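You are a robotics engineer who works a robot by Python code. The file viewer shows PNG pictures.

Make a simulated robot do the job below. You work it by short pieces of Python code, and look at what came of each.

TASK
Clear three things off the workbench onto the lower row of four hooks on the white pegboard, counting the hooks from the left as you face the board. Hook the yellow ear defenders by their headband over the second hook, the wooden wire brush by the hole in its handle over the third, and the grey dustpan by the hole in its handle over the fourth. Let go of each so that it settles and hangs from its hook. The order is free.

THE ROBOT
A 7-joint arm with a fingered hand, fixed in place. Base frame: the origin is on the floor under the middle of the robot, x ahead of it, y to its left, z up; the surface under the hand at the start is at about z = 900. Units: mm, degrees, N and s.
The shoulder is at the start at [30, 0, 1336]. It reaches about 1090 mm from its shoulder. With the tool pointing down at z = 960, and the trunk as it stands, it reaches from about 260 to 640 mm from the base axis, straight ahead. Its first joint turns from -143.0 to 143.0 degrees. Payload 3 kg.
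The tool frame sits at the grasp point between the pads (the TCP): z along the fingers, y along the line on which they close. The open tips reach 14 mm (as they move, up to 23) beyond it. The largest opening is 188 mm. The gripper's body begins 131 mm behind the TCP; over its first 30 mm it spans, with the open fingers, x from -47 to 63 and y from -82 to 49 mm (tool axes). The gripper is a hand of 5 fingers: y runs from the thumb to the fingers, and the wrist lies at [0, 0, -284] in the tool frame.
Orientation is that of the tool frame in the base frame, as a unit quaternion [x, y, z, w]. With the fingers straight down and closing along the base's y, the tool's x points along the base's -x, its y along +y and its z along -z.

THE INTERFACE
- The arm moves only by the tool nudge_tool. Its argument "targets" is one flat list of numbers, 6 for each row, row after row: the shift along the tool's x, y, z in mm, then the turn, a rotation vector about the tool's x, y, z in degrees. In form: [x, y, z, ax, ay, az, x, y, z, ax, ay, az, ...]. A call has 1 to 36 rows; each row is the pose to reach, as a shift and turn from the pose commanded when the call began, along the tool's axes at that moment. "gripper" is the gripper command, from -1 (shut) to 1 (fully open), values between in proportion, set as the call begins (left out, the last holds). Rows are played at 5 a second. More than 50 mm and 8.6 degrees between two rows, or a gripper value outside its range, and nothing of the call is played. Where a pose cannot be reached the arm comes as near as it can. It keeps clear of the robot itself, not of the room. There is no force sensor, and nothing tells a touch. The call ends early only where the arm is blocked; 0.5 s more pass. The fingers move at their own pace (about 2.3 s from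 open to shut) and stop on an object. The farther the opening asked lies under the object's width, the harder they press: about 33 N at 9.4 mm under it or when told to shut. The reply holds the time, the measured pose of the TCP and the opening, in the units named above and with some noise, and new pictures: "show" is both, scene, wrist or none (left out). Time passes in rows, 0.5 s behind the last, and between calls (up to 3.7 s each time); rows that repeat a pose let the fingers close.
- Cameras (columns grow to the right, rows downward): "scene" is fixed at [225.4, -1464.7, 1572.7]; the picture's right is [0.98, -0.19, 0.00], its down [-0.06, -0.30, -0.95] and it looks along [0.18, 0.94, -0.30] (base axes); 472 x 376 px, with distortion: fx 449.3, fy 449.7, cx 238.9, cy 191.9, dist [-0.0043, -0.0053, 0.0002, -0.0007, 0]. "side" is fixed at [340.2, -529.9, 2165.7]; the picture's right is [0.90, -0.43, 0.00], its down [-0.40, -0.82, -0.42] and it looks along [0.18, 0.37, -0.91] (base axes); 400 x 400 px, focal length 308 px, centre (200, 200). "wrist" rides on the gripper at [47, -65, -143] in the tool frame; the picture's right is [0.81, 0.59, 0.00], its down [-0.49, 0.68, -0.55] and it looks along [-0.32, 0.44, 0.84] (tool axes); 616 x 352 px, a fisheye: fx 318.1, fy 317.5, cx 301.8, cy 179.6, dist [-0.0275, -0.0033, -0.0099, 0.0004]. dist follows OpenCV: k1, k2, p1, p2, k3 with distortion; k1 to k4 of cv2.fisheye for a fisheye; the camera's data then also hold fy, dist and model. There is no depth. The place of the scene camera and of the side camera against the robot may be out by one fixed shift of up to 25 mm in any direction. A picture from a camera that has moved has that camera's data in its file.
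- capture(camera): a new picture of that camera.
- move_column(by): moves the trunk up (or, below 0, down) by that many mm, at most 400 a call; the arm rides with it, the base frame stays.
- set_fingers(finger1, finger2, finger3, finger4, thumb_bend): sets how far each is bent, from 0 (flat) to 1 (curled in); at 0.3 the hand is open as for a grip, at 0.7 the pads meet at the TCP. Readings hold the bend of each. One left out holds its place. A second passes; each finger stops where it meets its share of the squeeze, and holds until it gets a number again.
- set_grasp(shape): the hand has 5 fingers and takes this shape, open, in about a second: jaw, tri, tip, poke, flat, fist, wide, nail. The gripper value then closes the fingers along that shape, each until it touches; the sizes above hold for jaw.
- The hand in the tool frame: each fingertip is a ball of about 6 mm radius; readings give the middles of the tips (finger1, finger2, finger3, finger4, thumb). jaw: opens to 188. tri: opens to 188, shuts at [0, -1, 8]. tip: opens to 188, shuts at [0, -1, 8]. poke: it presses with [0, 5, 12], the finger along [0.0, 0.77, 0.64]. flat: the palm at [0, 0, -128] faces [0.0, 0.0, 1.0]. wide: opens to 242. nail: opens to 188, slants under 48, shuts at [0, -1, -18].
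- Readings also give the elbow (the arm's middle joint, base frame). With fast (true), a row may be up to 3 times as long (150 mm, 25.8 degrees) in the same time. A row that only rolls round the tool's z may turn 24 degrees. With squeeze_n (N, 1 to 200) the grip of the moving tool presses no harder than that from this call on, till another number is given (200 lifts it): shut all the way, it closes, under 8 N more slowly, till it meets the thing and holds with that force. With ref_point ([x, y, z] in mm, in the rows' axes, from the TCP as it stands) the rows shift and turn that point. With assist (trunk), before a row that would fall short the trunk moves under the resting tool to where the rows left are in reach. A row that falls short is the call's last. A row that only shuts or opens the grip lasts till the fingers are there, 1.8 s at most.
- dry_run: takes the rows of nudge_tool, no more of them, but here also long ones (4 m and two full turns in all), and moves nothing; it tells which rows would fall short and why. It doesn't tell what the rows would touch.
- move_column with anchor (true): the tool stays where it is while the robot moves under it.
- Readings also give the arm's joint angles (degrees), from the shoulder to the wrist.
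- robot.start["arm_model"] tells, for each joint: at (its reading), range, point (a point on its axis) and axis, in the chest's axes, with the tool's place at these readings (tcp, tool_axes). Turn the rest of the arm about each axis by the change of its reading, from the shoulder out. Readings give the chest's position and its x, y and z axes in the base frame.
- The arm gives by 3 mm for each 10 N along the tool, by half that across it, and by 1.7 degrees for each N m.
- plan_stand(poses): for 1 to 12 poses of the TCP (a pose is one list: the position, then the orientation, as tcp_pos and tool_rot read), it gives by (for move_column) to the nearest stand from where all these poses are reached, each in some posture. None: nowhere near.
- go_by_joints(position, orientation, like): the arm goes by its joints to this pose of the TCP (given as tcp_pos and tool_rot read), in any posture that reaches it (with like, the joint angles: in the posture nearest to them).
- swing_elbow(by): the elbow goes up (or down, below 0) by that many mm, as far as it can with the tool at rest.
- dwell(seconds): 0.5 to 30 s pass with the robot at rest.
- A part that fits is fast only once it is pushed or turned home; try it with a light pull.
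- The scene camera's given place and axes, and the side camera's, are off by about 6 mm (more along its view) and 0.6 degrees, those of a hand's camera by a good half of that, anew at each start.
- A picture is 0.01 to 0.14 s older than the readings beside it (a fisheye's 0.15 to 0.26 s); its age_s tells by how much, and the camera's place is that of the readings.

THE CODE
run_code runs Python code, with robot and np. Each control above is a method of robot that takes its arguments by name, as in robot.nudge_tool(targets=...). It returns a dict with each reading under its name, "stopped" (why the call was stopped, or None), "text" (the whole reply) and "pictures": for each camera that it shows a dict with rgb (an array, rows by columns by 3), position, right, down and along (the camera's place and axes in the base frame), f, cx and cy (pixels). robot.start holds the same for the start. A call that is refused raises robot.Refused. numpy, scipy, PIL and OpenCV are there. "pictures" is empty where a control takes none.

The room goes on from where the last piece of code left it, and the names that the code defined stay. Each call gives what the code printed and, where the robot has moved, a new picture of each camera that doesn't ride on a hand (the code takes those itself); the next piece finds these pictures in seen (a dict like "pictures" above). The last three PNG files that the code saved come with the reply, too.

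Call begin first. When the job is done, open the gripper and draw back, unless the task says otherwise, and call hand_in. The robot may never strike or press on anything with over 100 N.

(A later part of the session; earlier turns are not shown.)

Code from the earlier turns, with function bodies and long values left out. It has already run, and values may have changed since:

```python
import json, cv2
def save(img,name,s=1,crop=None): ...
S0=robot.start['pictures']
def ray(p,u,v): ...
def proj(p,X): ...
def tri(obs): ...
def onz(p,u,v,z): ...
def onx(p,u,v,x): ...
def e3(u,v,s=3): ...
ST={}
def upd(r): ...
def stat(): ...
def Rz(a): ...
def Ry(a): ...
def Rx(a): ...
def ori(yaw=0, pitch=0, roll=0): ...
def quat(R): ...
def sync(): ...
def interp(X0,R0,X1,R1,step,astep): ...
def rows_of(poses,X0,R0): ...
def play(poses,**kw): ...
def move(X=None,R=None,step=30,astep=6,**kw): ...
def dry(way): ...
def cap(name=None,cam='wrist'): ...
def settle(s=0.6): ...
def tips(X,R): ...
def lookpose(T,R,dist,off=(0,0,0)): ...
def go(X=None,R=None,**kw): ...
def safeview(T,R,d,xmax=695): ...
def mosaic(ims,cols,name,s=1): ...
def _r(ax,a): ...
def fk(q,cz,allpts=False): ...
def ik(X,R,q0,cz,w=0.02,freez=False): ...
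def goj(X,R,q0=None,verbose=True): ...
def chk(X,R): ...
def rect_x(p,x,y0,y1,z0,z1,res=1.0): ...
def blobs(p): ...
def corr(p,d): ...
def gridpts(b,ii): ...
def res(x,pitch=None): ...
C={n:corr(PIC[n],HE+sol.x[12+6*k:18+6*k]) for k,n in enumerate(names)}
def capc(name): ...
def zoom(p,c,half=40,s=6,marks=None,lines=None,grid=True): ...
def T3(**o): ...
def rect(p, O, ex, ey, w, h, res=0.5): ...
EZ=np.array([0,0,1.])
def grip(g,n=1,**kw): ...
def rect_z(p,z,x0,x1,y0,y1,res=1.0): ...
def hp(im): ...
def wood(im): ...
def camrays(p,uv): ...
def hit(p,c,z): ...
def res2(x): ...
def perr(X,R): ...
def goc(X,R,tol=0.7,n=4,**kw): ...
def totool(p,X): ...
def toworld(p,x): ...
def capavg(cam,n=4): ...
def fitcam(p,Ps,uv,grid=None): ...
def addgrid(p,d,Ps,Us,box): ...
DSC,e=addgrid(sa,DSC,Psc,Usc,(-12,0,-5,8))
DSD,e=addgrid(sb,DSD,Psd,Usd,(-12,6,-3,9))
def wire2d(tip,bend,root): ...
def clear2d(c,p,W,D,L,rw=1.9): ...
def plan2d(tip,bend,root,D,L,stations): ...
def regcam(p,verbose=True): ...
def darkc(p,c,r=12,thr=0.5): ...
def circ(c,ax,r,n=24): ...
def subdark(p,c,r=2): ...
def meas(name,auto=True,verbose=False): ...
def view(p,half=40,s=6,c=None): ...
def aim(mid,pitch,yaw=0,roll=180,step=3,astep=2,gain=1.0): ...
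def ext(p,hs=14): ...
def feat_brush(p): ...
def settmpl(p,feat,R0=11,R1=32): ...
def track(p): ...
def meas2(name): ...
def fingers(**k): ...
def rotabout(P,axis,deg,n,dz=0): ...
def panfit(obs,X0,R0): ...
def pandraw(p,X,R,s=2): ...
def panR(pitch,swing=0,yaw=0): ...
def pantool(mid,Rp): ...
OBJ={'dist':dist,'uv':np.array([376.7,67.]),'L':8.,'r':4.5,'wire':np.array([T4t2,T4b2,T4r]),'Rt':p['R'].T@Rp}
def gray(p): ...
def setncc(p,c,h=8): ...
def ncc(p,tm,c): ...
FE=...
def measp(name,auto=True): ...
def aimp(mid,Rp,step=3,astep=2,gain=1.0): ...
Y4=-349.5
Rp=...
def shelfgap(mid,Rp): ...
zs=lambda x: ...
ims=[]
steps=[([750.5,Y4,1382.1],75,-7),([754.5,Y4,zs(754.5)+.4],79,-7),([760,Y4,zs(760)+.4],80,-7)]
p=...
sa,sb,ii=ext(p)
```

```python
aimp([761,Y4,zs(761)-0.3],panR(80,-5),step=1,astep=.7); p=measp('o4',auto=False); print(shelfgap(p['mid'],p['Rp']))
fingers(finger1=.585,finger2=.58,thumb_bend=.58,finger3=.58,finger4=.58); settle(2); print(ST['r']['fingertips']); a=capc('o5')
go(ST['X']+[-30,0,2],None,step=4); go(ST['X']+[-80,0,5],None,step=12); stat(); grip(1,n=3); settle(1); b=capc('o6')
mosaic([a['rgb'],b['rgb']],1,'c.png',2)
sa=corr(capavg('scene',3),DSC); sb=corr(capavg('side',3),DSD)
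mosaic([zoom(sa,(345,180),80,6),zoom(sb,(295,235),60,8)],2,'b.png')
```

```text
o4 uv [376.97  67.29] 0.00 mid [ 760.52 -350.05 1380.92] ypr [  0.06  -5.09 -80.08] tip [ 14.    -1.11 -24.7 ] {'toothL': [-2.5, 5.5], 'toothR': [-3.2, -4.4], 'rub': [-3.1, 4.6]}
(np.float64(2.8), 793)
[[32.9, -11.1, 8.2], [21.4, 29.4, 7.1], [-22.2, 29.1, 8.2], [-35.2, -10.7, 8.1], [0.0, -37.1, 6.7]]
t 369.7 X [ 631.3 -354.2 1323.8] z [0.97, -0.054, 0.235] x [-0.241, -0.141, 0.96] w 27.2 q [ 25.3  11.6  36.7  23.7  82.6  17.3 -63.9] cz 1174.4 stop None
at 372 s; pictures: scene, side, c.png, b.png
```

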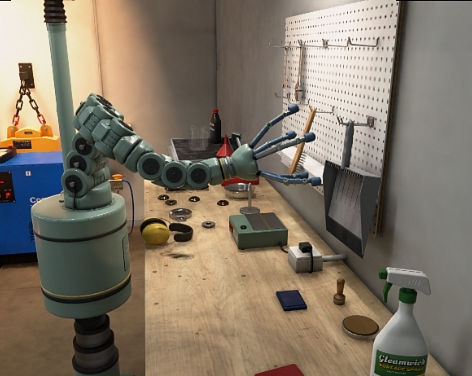

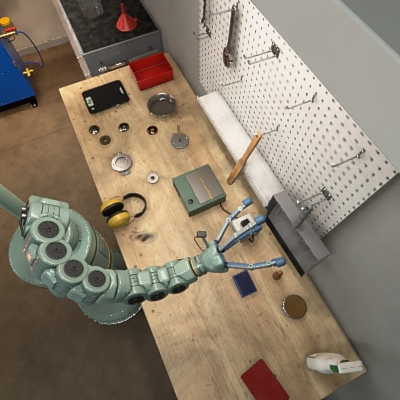

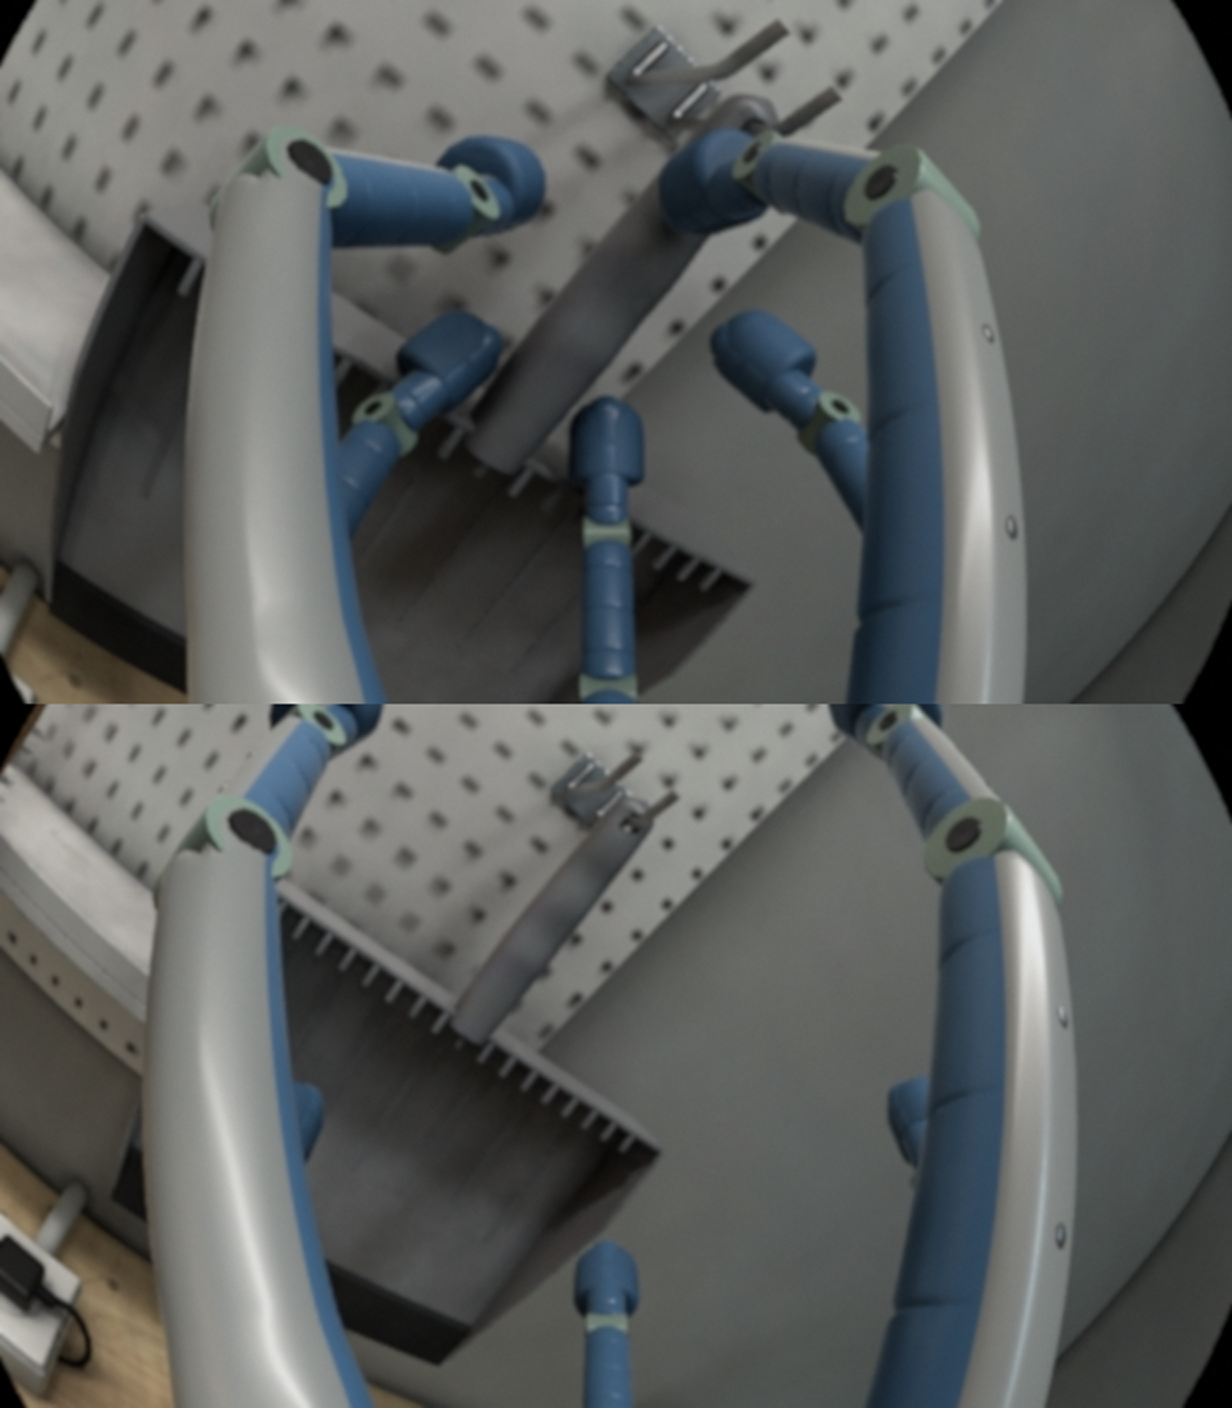

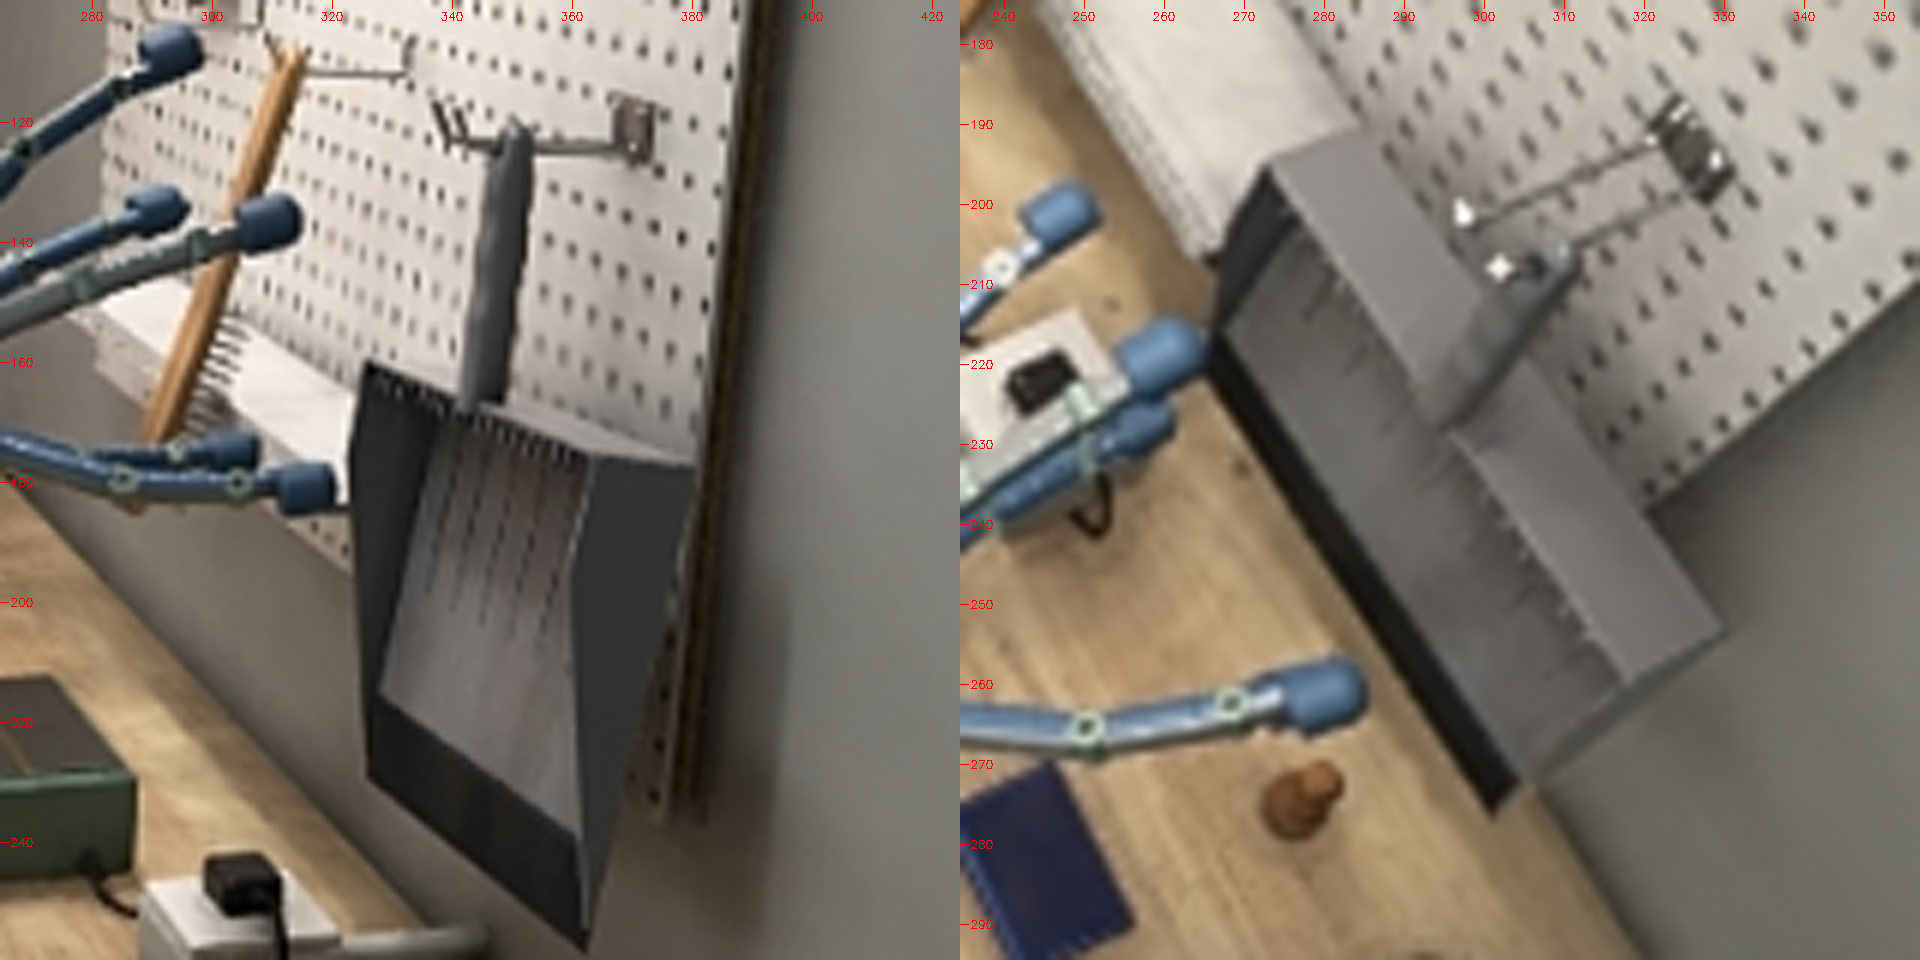

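```python
way=[([560,-330,1320],ori(0,70,180)),([480,-220,1270],ori(0,30,180)),([420,-40,1180],ori(0,5,180))]
sync(); dry(way)
for X,R in way:
    ok=go(X,R,step=20,astep=5); stat()
    if not ok: break
for cz in (1000,1100,1170,1250):
    for pch in (0,-10,10):
        print(cz,pch,*ik(np.array([260,80,935.]),ori(0,pch,180),[-17,10,0,33,0,5,100],cz))
```

```text
every row is in reach
fingertips at the last pose, as now bent (base frame): [[515.0, -6.0, 1182.0], [479.0, -118.0, 1178.0], [362.0, -118.0, 1168.0], [326.0, -6.0, 1165.0], [420.0, 63.0, 1173.0]]
t 374.7 X [ 559.8 -328.1 1320.6] z [0.939, -0.003, -0.343] x [0.343, -0.0, 0.939] w 186.3 q [ 53.    5.4   6.7  25.8  75.   15.2 -21.3] cz 1174.4 stop None
t 377.4 X [ 480.5 -219.7 1270.4] z [0.504, 0.006, -0.864] x [0.864, 0.0, 0.504] w 186.3 q [ 64.6   0.5 -18.1  20.6  63.   26.6  28.4] cz 1174.4 stop None
t 380.5 X [ 419.   -39.2 1180.1] z [0.09, -0.002, -0.996] x [0.996, -0.002, 0.09] w 186.3 q [ 41.6  -1.7 -29.1  21.1  61.7  31.3  53.9] cz 1175.7 stop None
1000 0 [-18.98  -3.59  -0.96  33.55   2.26  18.87 107.38] 0.006545695594599182
1000 -10 [-15.47  -0.16   0.29  30.51   2.25  22.7  104.5 ] 0.0077794847715658465
1000 10 [-25.77  -6.88  -3.    36.61   2.2   15.06 112.67] 0.008891628904245665
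1100 0 [-19.2    0.82  -0.16  37.     0.63  10.11 108.67] 5.8497446383542275
1100 -10 [-15.45   3.53   0.44  34.11   2.63  14.22 103.28] 0.003952280925946591
1100 10 [-24.85   0.05   0.61  37.   -10.91   9.63 124.43] 41.12274518086463
1170 0 [-19.19   6.11  -0.08  37.     0.51   5.58 108.74] 21.391664857991756
1170 -10 [-15.43   7.45   0.75  35.42   2.76   8.54 102.39] 0.0015902068807418129
1170 10 [-25.05   5.78   0.06  37.   -17.23   4.83 131.99] 57.74359695002541
1250 0 [-19.17  12.25   0.06  37.     4.22  -0.45 104.88] 23.53149702799395
1250 -10 [-15.45  12.85   1.31  35.55   2.3    2.98 101.69] 0.0025884170651225167
1250 10 [-25.48  12.51  -0.48  37.    31.83  -2.31  84.75] 59.96437396215986
at 381 s; pictures: scene, side
```

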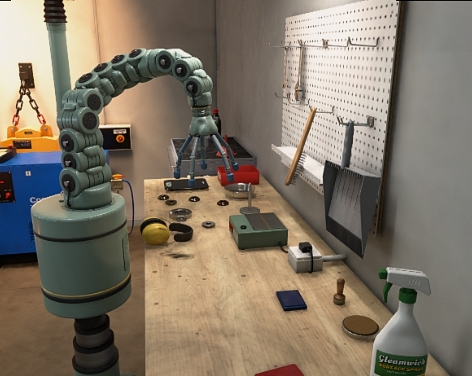

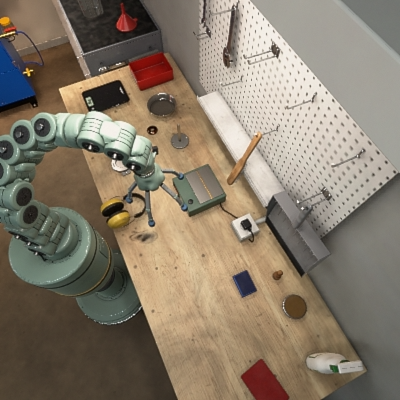

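```python
goj([380,60,1130],ori(0,0,180),q0=[-9,3,0,25,0,20,99])
r=upd(robot.move_column(by=1040-ST['cz'],anchor=True)); sync(); stat()
vs=[('e1',[330,130,1090],ori(0,0,180)),('e2',[320,80,1070],ori(0,0,-90)),('e3',[330,50,1080],ori(0,0,0))]
for n,X,R in vs:
    if chk(X,R): go(X,R); stat(); capc(n)
mosaic([C[n]['rgb'] for n,_,_ in vs],2,'a.png',1.4)
```

```text
like [-9.63  2.72 -0.12 26.26  0.25 22.27 99.57] 0.0
t 383.2 X [ 378.5   59.8 1130.4] z [0.002, -0.002, -1.0] x [1.0, -0.002, 0.002] w 186.3 q [-8.6  2.7 -1.5 26.4  3.1 22.2 97.9] cz 1176.0 stop None
t 385.8 X [ 378.6   60.  1130.5] z [0.004, -0.0, -1.0] x [1.0, -0.002, 0.004] w 186.3 q [-8.2  2.3 -0.9 18.2  1.8 33.3 98.8] cz 1039.4 stop None
t 388.3 X [ 331.7  128.6 1090.7] z [-0.004, -0.002, -1.0] x [1.0, -0.002, -0.004] w 186.3 q [-16.    0.3  -5.5  22.4  11.   29.9 106.2] cz 1039.5 stop None
t 392.5 X [ 318.9   81.6 1069.7] z [0.003, 0.006, -1.0] x [-0.001, 1.0, 0.006] w 186.3 q [-27.9  -2.   11.7  25.3 -23.3  28.5  32.3] cz 1039.4 stop None
t 396.5 X [ 331.8   50.7 1080. ] z [-0.002, -0.002, -1.0] x [-1.0, 0.0, 0.002] w 186.3 q [-42.9  -4.5  26.1  22.7 -52.1  34.4 -46.2] cz 1039.5 stop None
at 396 s; pictures: scene, side, a.png
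```

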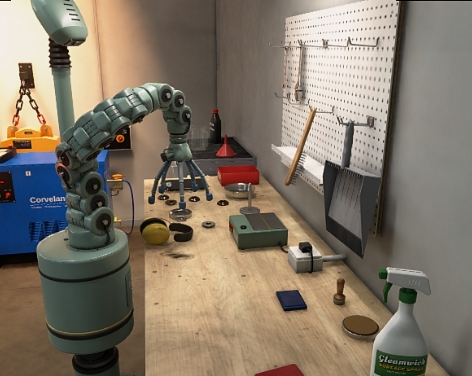

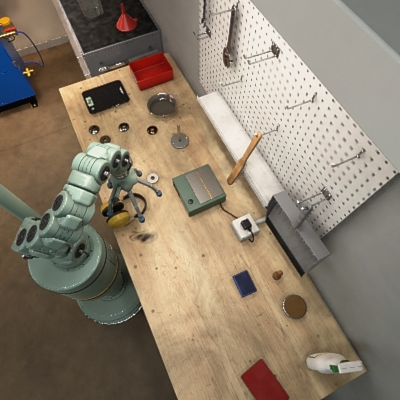

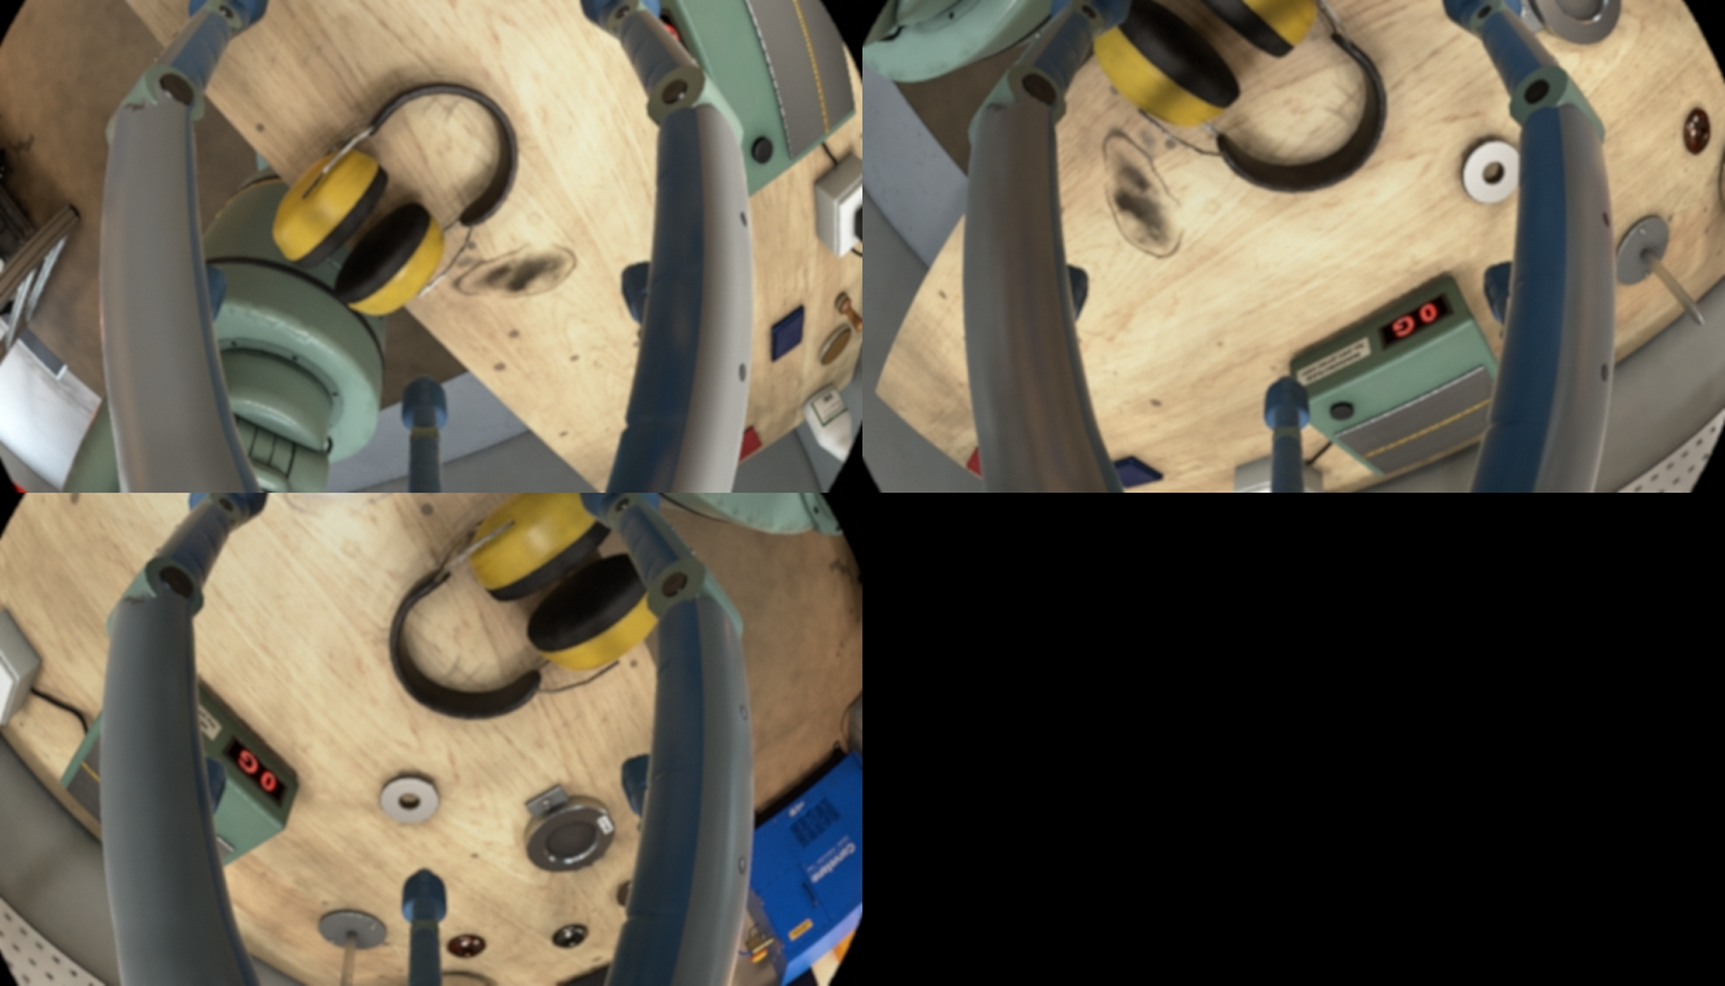

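```python
EX=np.array([1.,0,0]);EY=np.array([0,1.,0])
sa=corr(capavg('scene',3),DSC); sb0=corr(S0['side'],DSD)
mosaic([rect(q,[280,80,z],EX,EY,240,200,0.5) for z in (935,948) for q in (C['e1'],C['e2'],C['e3'],sb0)],4,'a.png')
save(rect(sa,[280,40,935],EX,EZ,240,120,0.25),'b.png')
```

```text
at 396 s; pictures: a.png, b.png
```

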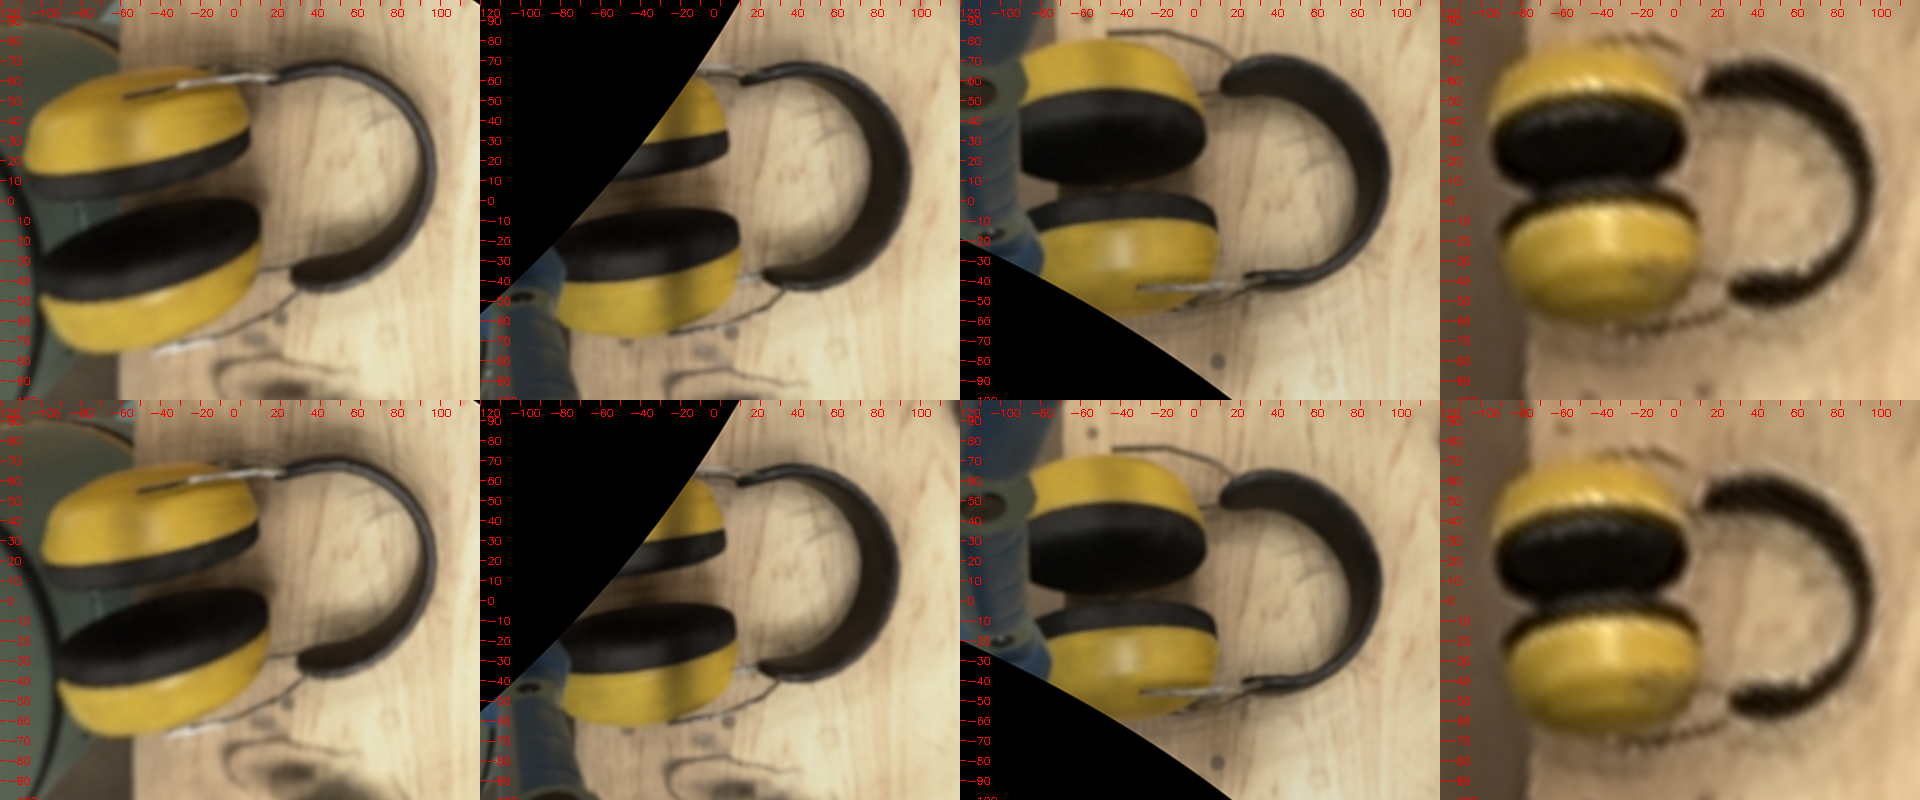

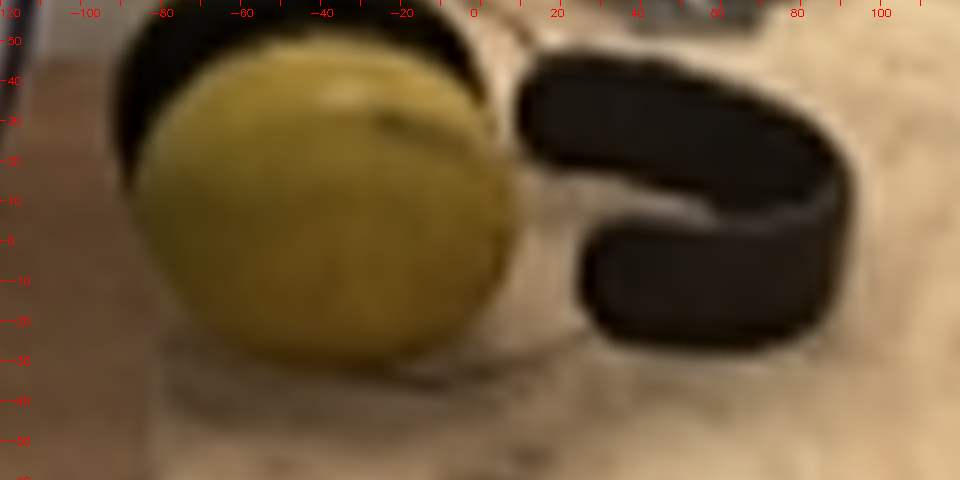

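```python
EC=np.array([239,84,937.5]); RE0=Rz(6.7)@Ry(9)     # ear defenders' frame: x toward the band's top
Rh=RE0@np.diag([1.,-1,-1]); RE=Rh@Rz(18)
GE=EC+RE0@[52,0,0]-Rh@[0,0,7]
go([360,70,1100],ori(0,0,0))
goj(GE+[20,0,130],RE,q0=[-16,0,0,28,0,25,85])
fingers(finger1=0.0,finger2=.4,thumb_bend=.4,finger3=.17,finger4=.17); settle(1.5); print(ST['r']['fingertips'])
print((tips(GE,RE)-EC)@RE0, tips(GE,RE))
if chk(GE+[0,0,55],RE):
    goc(GE+[0,0,55],RE,step=12,n=1); stat(); p=capc('e4'); save(p['rgb'],'a.png',2)
    im=rect(p,EC+RE0@[40,0,0],RE0[:,0],RE0[:,1],260,220,0.33)
    for t in tips(GE,RE):
        d=(t-EC)@RE0; cv2.circle(im,(int((d[0]-40+130)/.33),int((110-d[1])/.33)),18,(0,255,0),1)
    save(im,'b.png')
```

```text
like [-12.9    1.45  -2.63  22.89   6.22  31.01 114.03] 0.0
t 401.8 X [ 311.5   90.3 1065.7] z [-0.156, -0.016, -0.988] x [0.969, -0.199, -0.15] w 186.3 q [-11.5   1.4  -3.7  22.9   8.3  31.1 112.7] cz 1038.8 stop None
[[135.9, -44.4, -17.2], [44.2, 62.0, 7.8], [-70.3, 97.0, -0.6], [-113.0, -37.3, -1.4], [0.3, -72.3, 7.4]]
[[194.97   0.23  24.2 ]
 [ 74.88 -72.62  -0.8 ]
 [-44.83 -70.53   7.6 ]
 [-43.94  70.39   8.4 ]
 [ 74.63  68.67  -0.4 ]] [[433.99 107.14 930.9 ]
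 [320.8   20.49 925.  ]
 [204.43   8.93 952.02]
 [188.99 149.   952.67]
 [304.13 160.79 925.43]]
err [-1.2   0.32 -0.32] [-0.09 -0.03 -0.01]
t 408.1 X [292.3  89.8 991.6] z [-0.156, -0.017, -0.988] x [0.969, -0.197, -0.15] w 126.0 q [-13.6   1.1  -4.3  28.   10.1  24.7 111.2] cz 1038.8 stop None
at 408 s; pictures: scene, side, a.png, b.png
```

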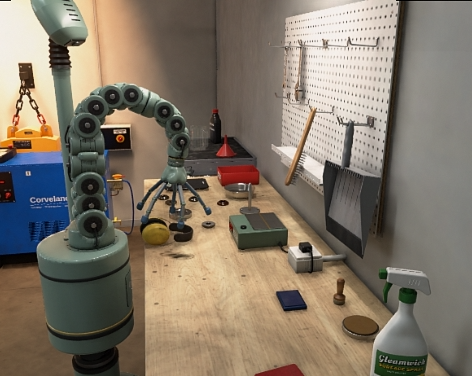

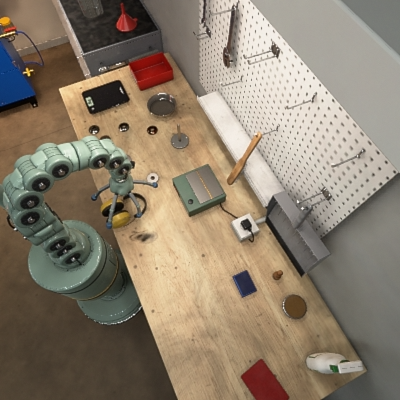

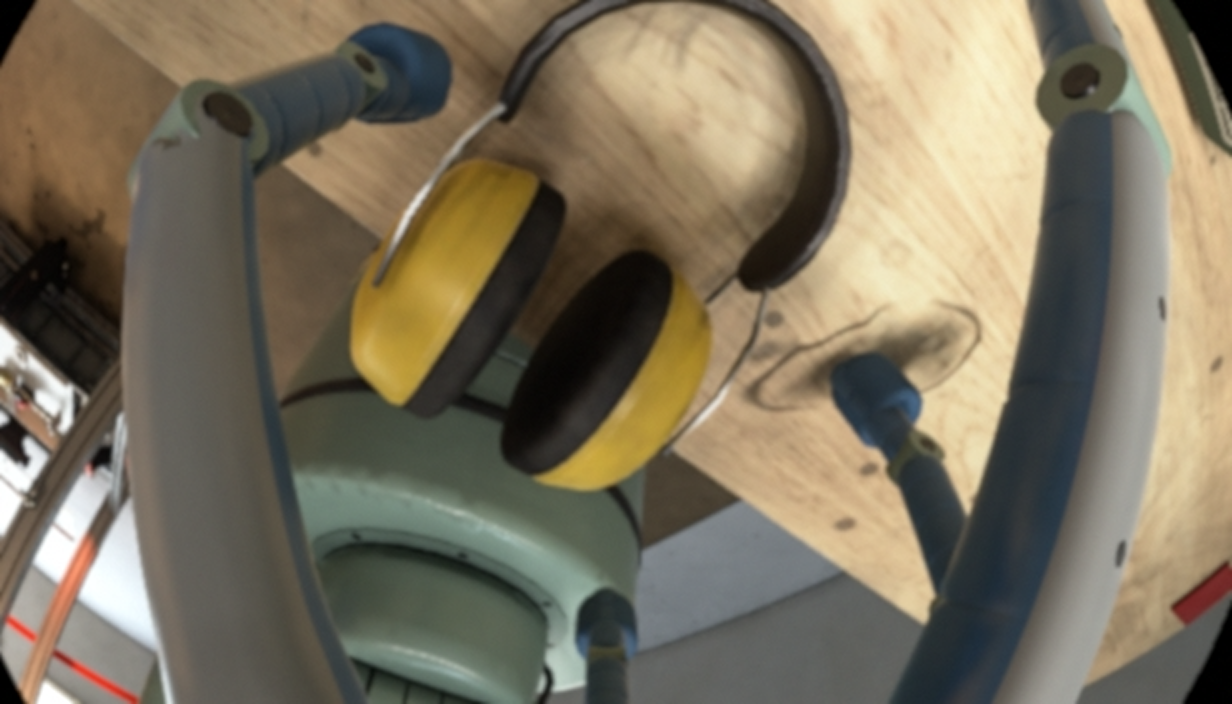

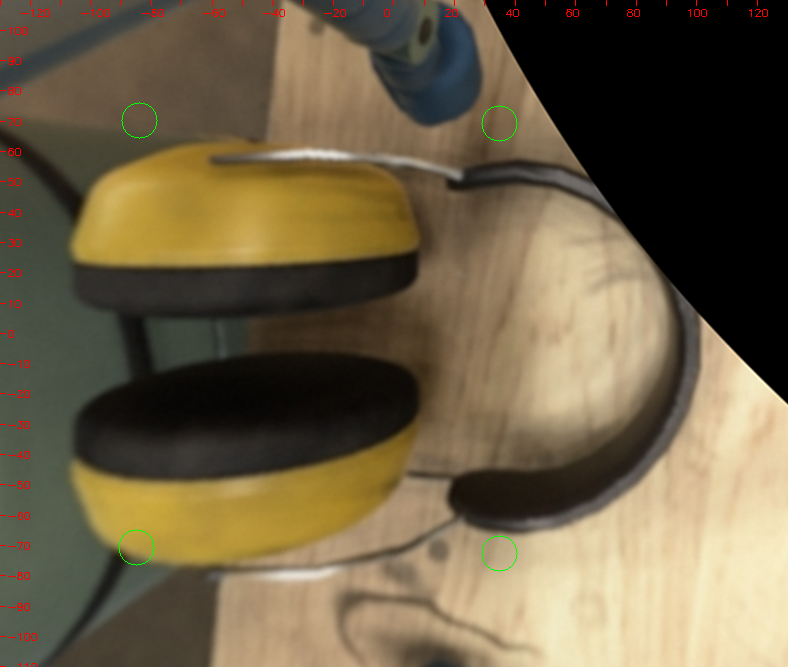

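```python
go(GE-RE[:,2]*50,RE,step=6); goc(GE,RE,step=6,n=1); stat(); p=capc('e5'); print(ST['r']['fingertips'])
fingers(finger2=.44,thumb_bend=.43,finger3=.25,finger4=.25); settle(.5); print(ST['r']['fingertips']); p1=capc('e6')
fingers(finger2=.52,thumb_bend=.52,finger3=.38,finger4=.38); settle(1.5); print(ST['r']['fingertips'],ST['r']['bend']); p2=capc('e7'); stat()
mosaic([p['rgb'],p1['rgb'],p2['rgb']],2,'a.png',1.4)
q=cap(cam='scene'); save(zoom(q,(170,222),40,10),'b.png')
```

```text
err [ 0.2  -1.18  0.28] [-0.21 -0.02  0.  ]
t 413.2 X [290.9  91.3 936. ] z [-0.156, -0.015, -0.988] x [0.969, -0.197, -0.15] w 126.0 q [-15.    2.5  -4.2  30.3  11.4  20.2 110.3] cz 1038.8 stop None
[[135.9, -44.4, -17.2], [44.2, 62.0, 7.8], [-70.3, 97.0, -0.6], [-113.0, -37.3, -1.4], [0.4, -73.0, 6.9]]
[[135.9, -44.4, -17.2], [39.8, 55.1, 6.8], [-62.5, 85.4, 6.1], [-103.7, -33.5, 4.3], [-0.5, -61.6, 5.9]]
[[135.9, -44.4, -17.2], [39.8, 55.1, 6.8], [-60.4, 84.3, 5.4], [-97.0, -30.5, 4.7], [-0.3, -54.8, 7.2]] [0.0, 0.43, 0.28, 0.29, 0.44]
t 417.3 X [290.7  90.4 936.6] z [-0.154, -0.019, -0.988] x [0.969, -0.197, -0.147] w 123.1 q [-15.1   2.4  -4.4  30.3  11.5  20.3 110.4] cz 1038.8 stop None
at 417 s; pictures: scene, side, a.png, b.png
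```

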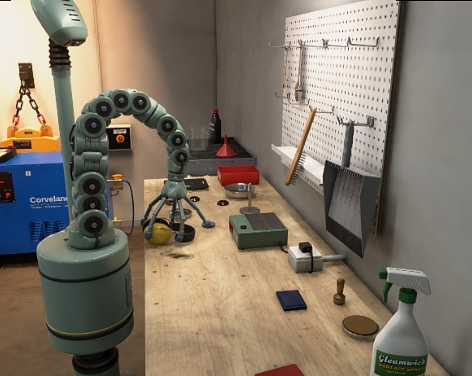

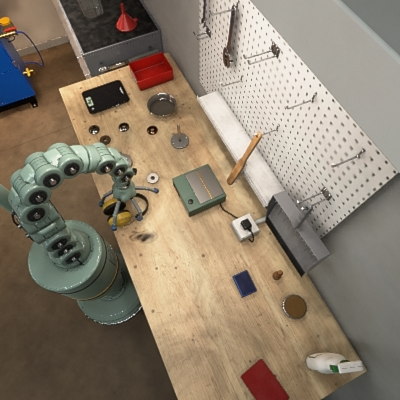

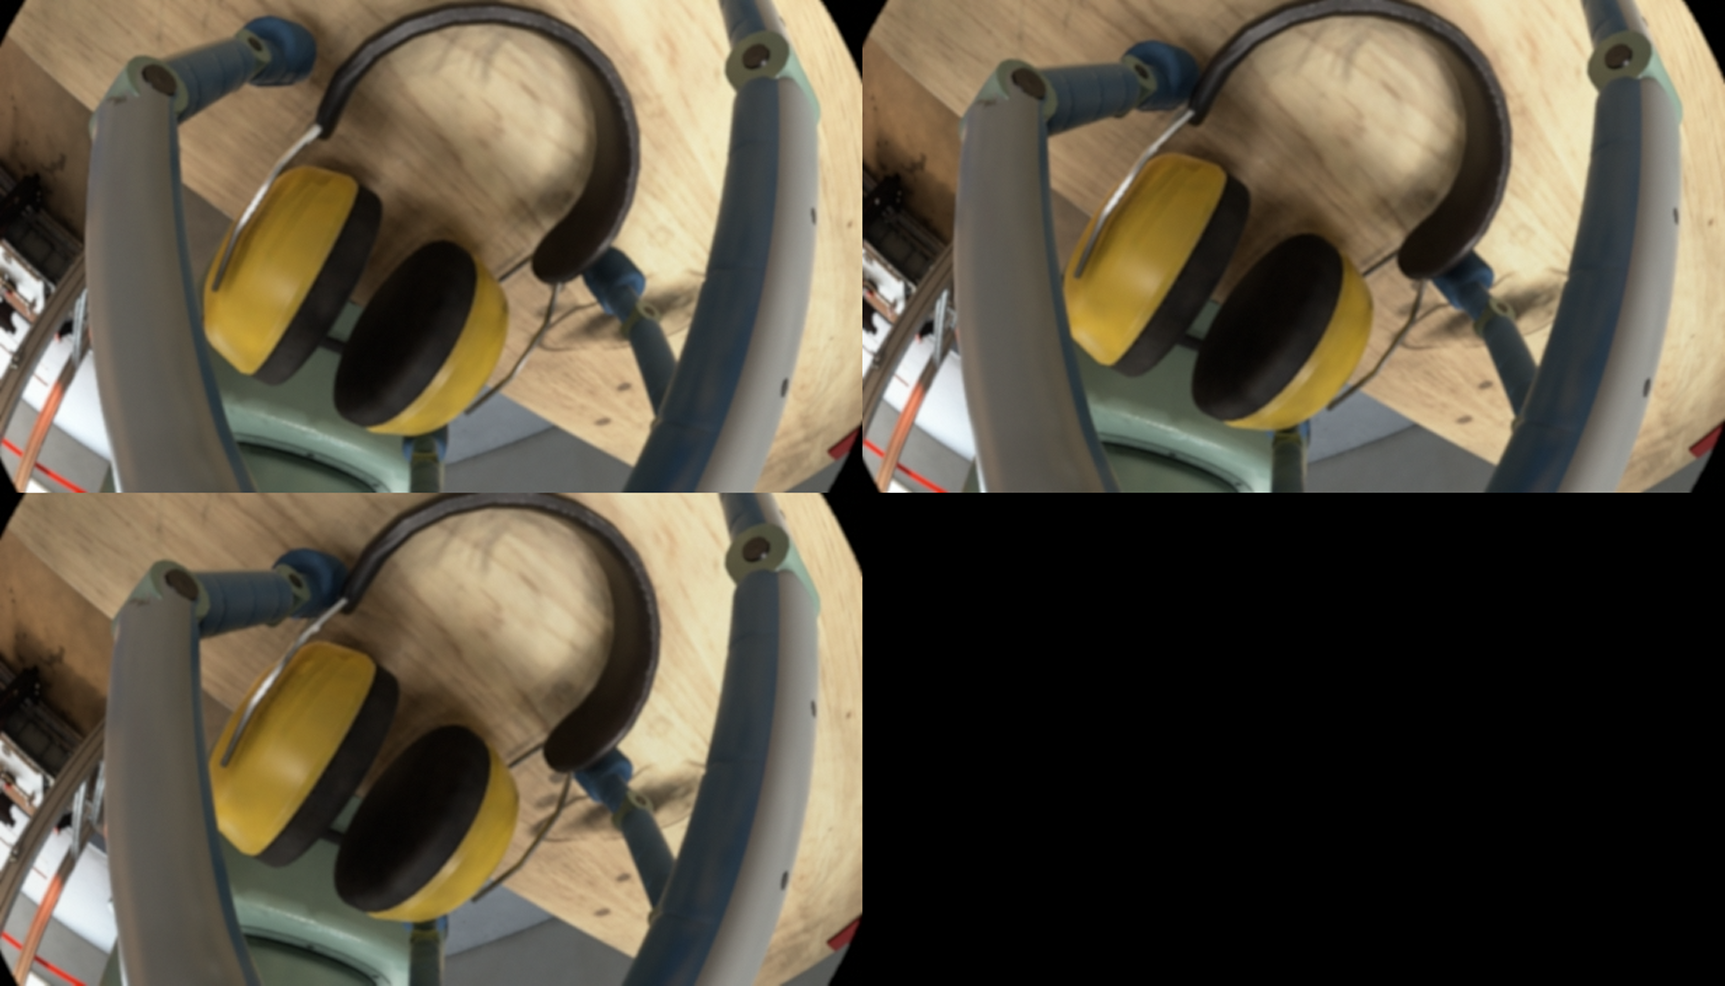

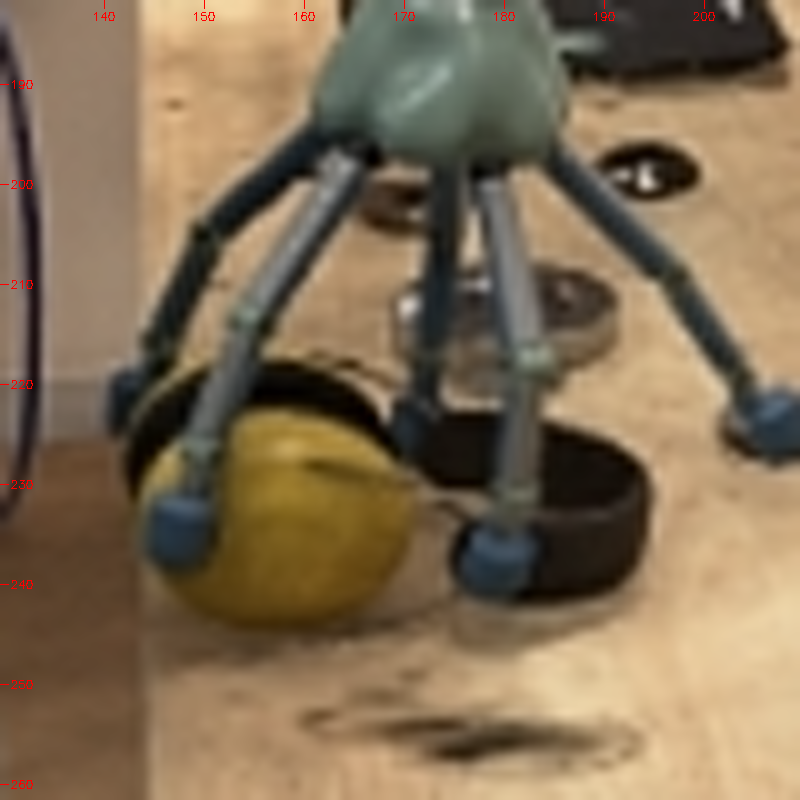

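```python
go(ST['X']+[5,0,25],None,step=4); stat(); print(ST['r']['fingertips']); a=capc('e8'); settle(2); b=capc('e9'); print(ST['r']['fingertips'])
mosaic([C['e7']['rgb'],a['rgb'],b['rgb']],2,'a.png',1.4)
q=cap(cam='scene'); save(zoom(q,(170,218),40,10),'b.png')
```

```text
t 419.6 X [294.8  88.6 960.7] z [-0.152, -0.019, -0.988] x [0.97, -0.197, -0.146] w 122.8 q [-14.4   1.9  -4.1  29.2  10.   22.3 111.2] cz 1038.9 stop None
[[135.9, -44.4, -17.2], [29.5, 42.8, 7.1], [-58.6, 78.3, 7.2], [-87.7, -28.4, 8.3], [-0.3, -43.8, 6.8]]
[[135.9, -44.4, -17.2], [29.5, 42.8, 7.1], [-58.6, 78.3, 7.2], [-87.7, -28.4, 8.3], [-0.3, -43.8, 6.8]]
at 422 s; pictures: scene, side, a.png, b.png
```

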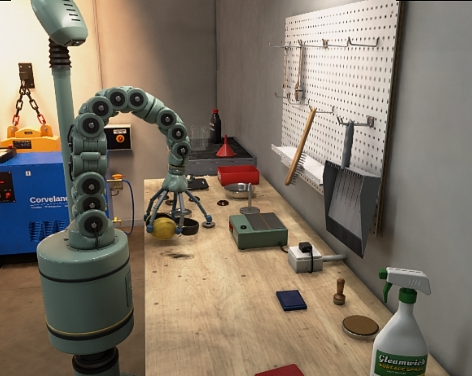

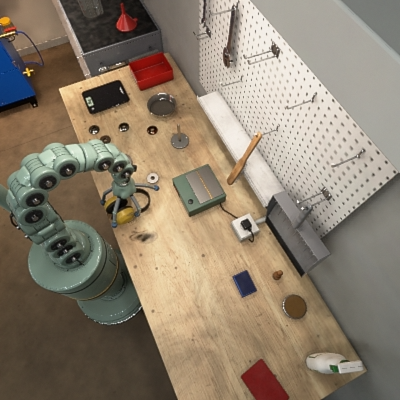

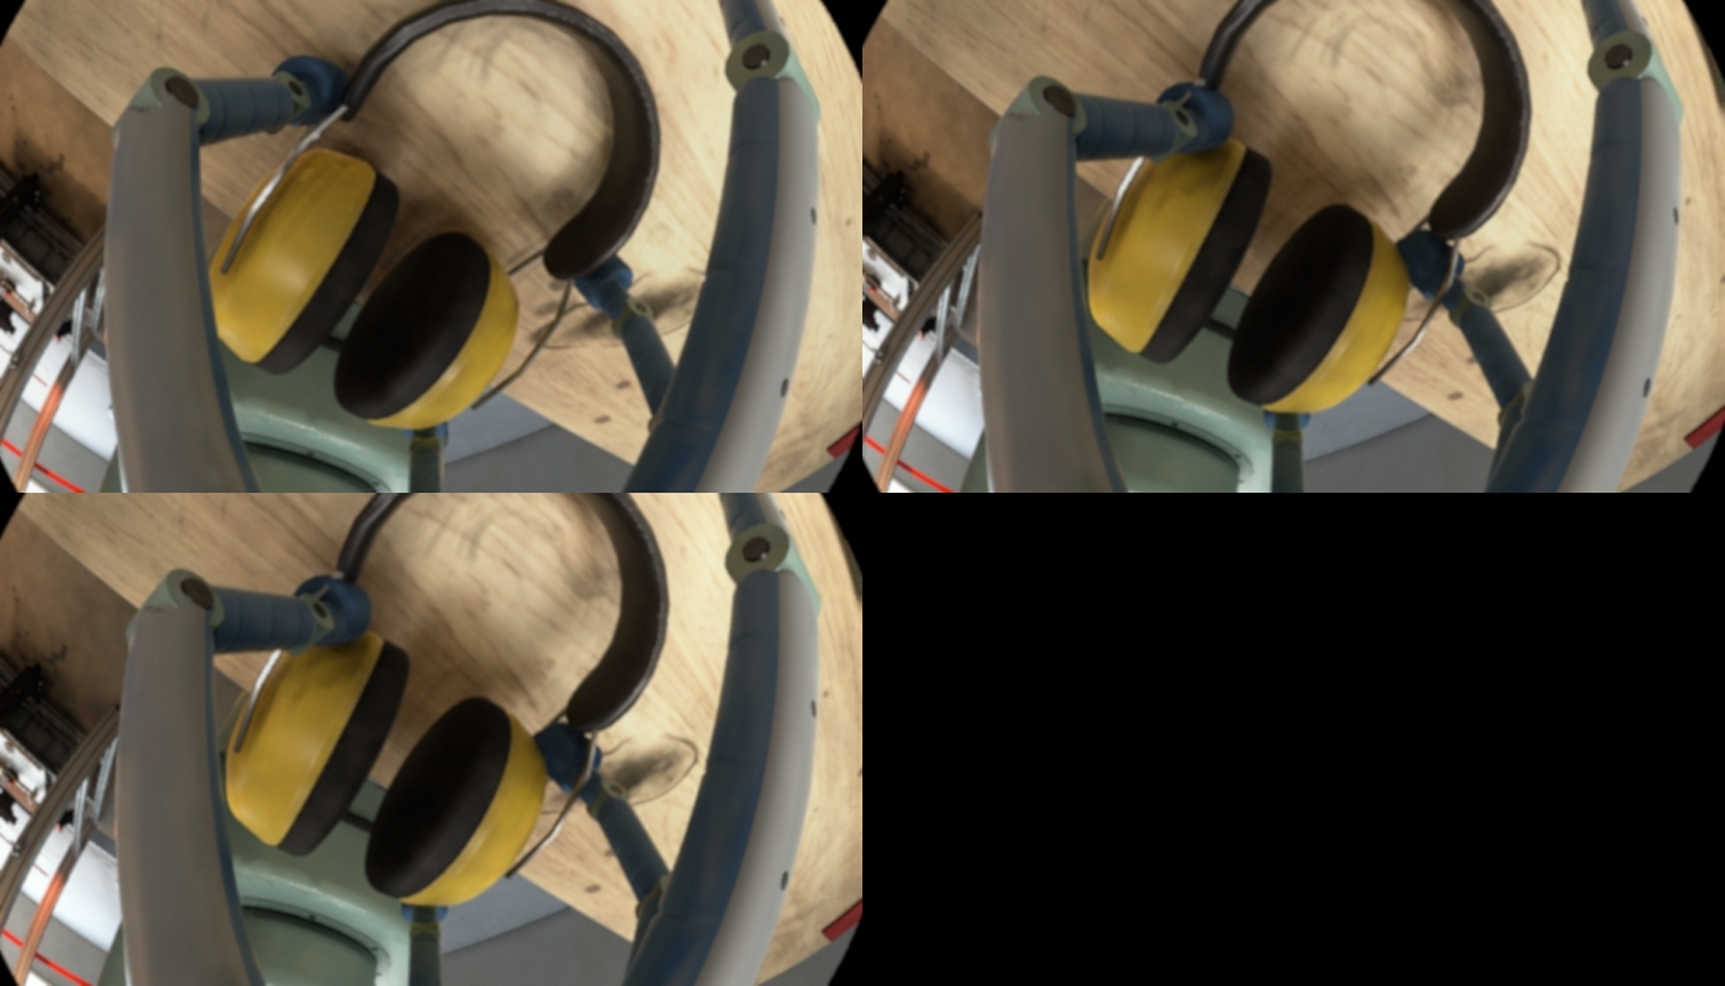

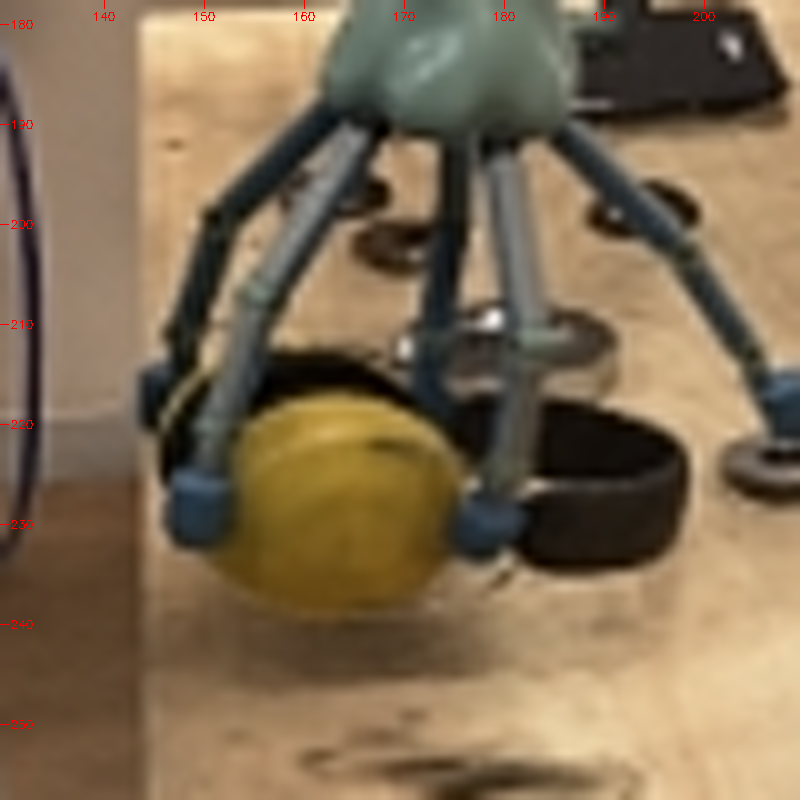

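```python
go(ST['X']+[0,0,-8],None,step=3)
fingers(finger2=.56,thumb_bend=.56); settle(1.5); print(ST['r']['fingertips'],ST['r']['bend']); a=capc('e10')
go(ST['X']+[10,0,25],None,step=5); settle(2); print(ST['r']['fingertips'],ST['r']['bend']); b=capc('e11'); stat()
mosaic([C['e9']['rgb'],a['rgb'],b['rgb']],2,'a.png',1.4)
q=cap(cam='scene'); save(zoom(q,(173,213),40,10),'b.png')
```

```text
[[135.9, -44.4, -17.2], [27.0, 37.5, 9.3], [-58.2, 79.7, 6.0], [-88.2, -28.9, 7.5], [1.0, -32.5, 5.0]] [0.0, 0.53, 0.31, 0.33, 0.57]
[[135.9, -44.4, -17.2], [26.8, 38.6, 9.0], [-58.2, 79.7, 6.0], [-88.2, -28.9, 7.5], [1.0, -32.5, 5.0]] [0.0, 0.53, 0.31, 0.33, 0.57]
t 429.4 X [305.   90.6 978.5] z [-0.154, -0.021, -0.988] x [0.969, -0.199, -0.147] w 123.1 q [-13.5   2.1  -4.3  27.8  10.1  23.9 111.1] cz 1038.9 stop None
at 429 s; pictures: scene, side, a.png, b.png
```

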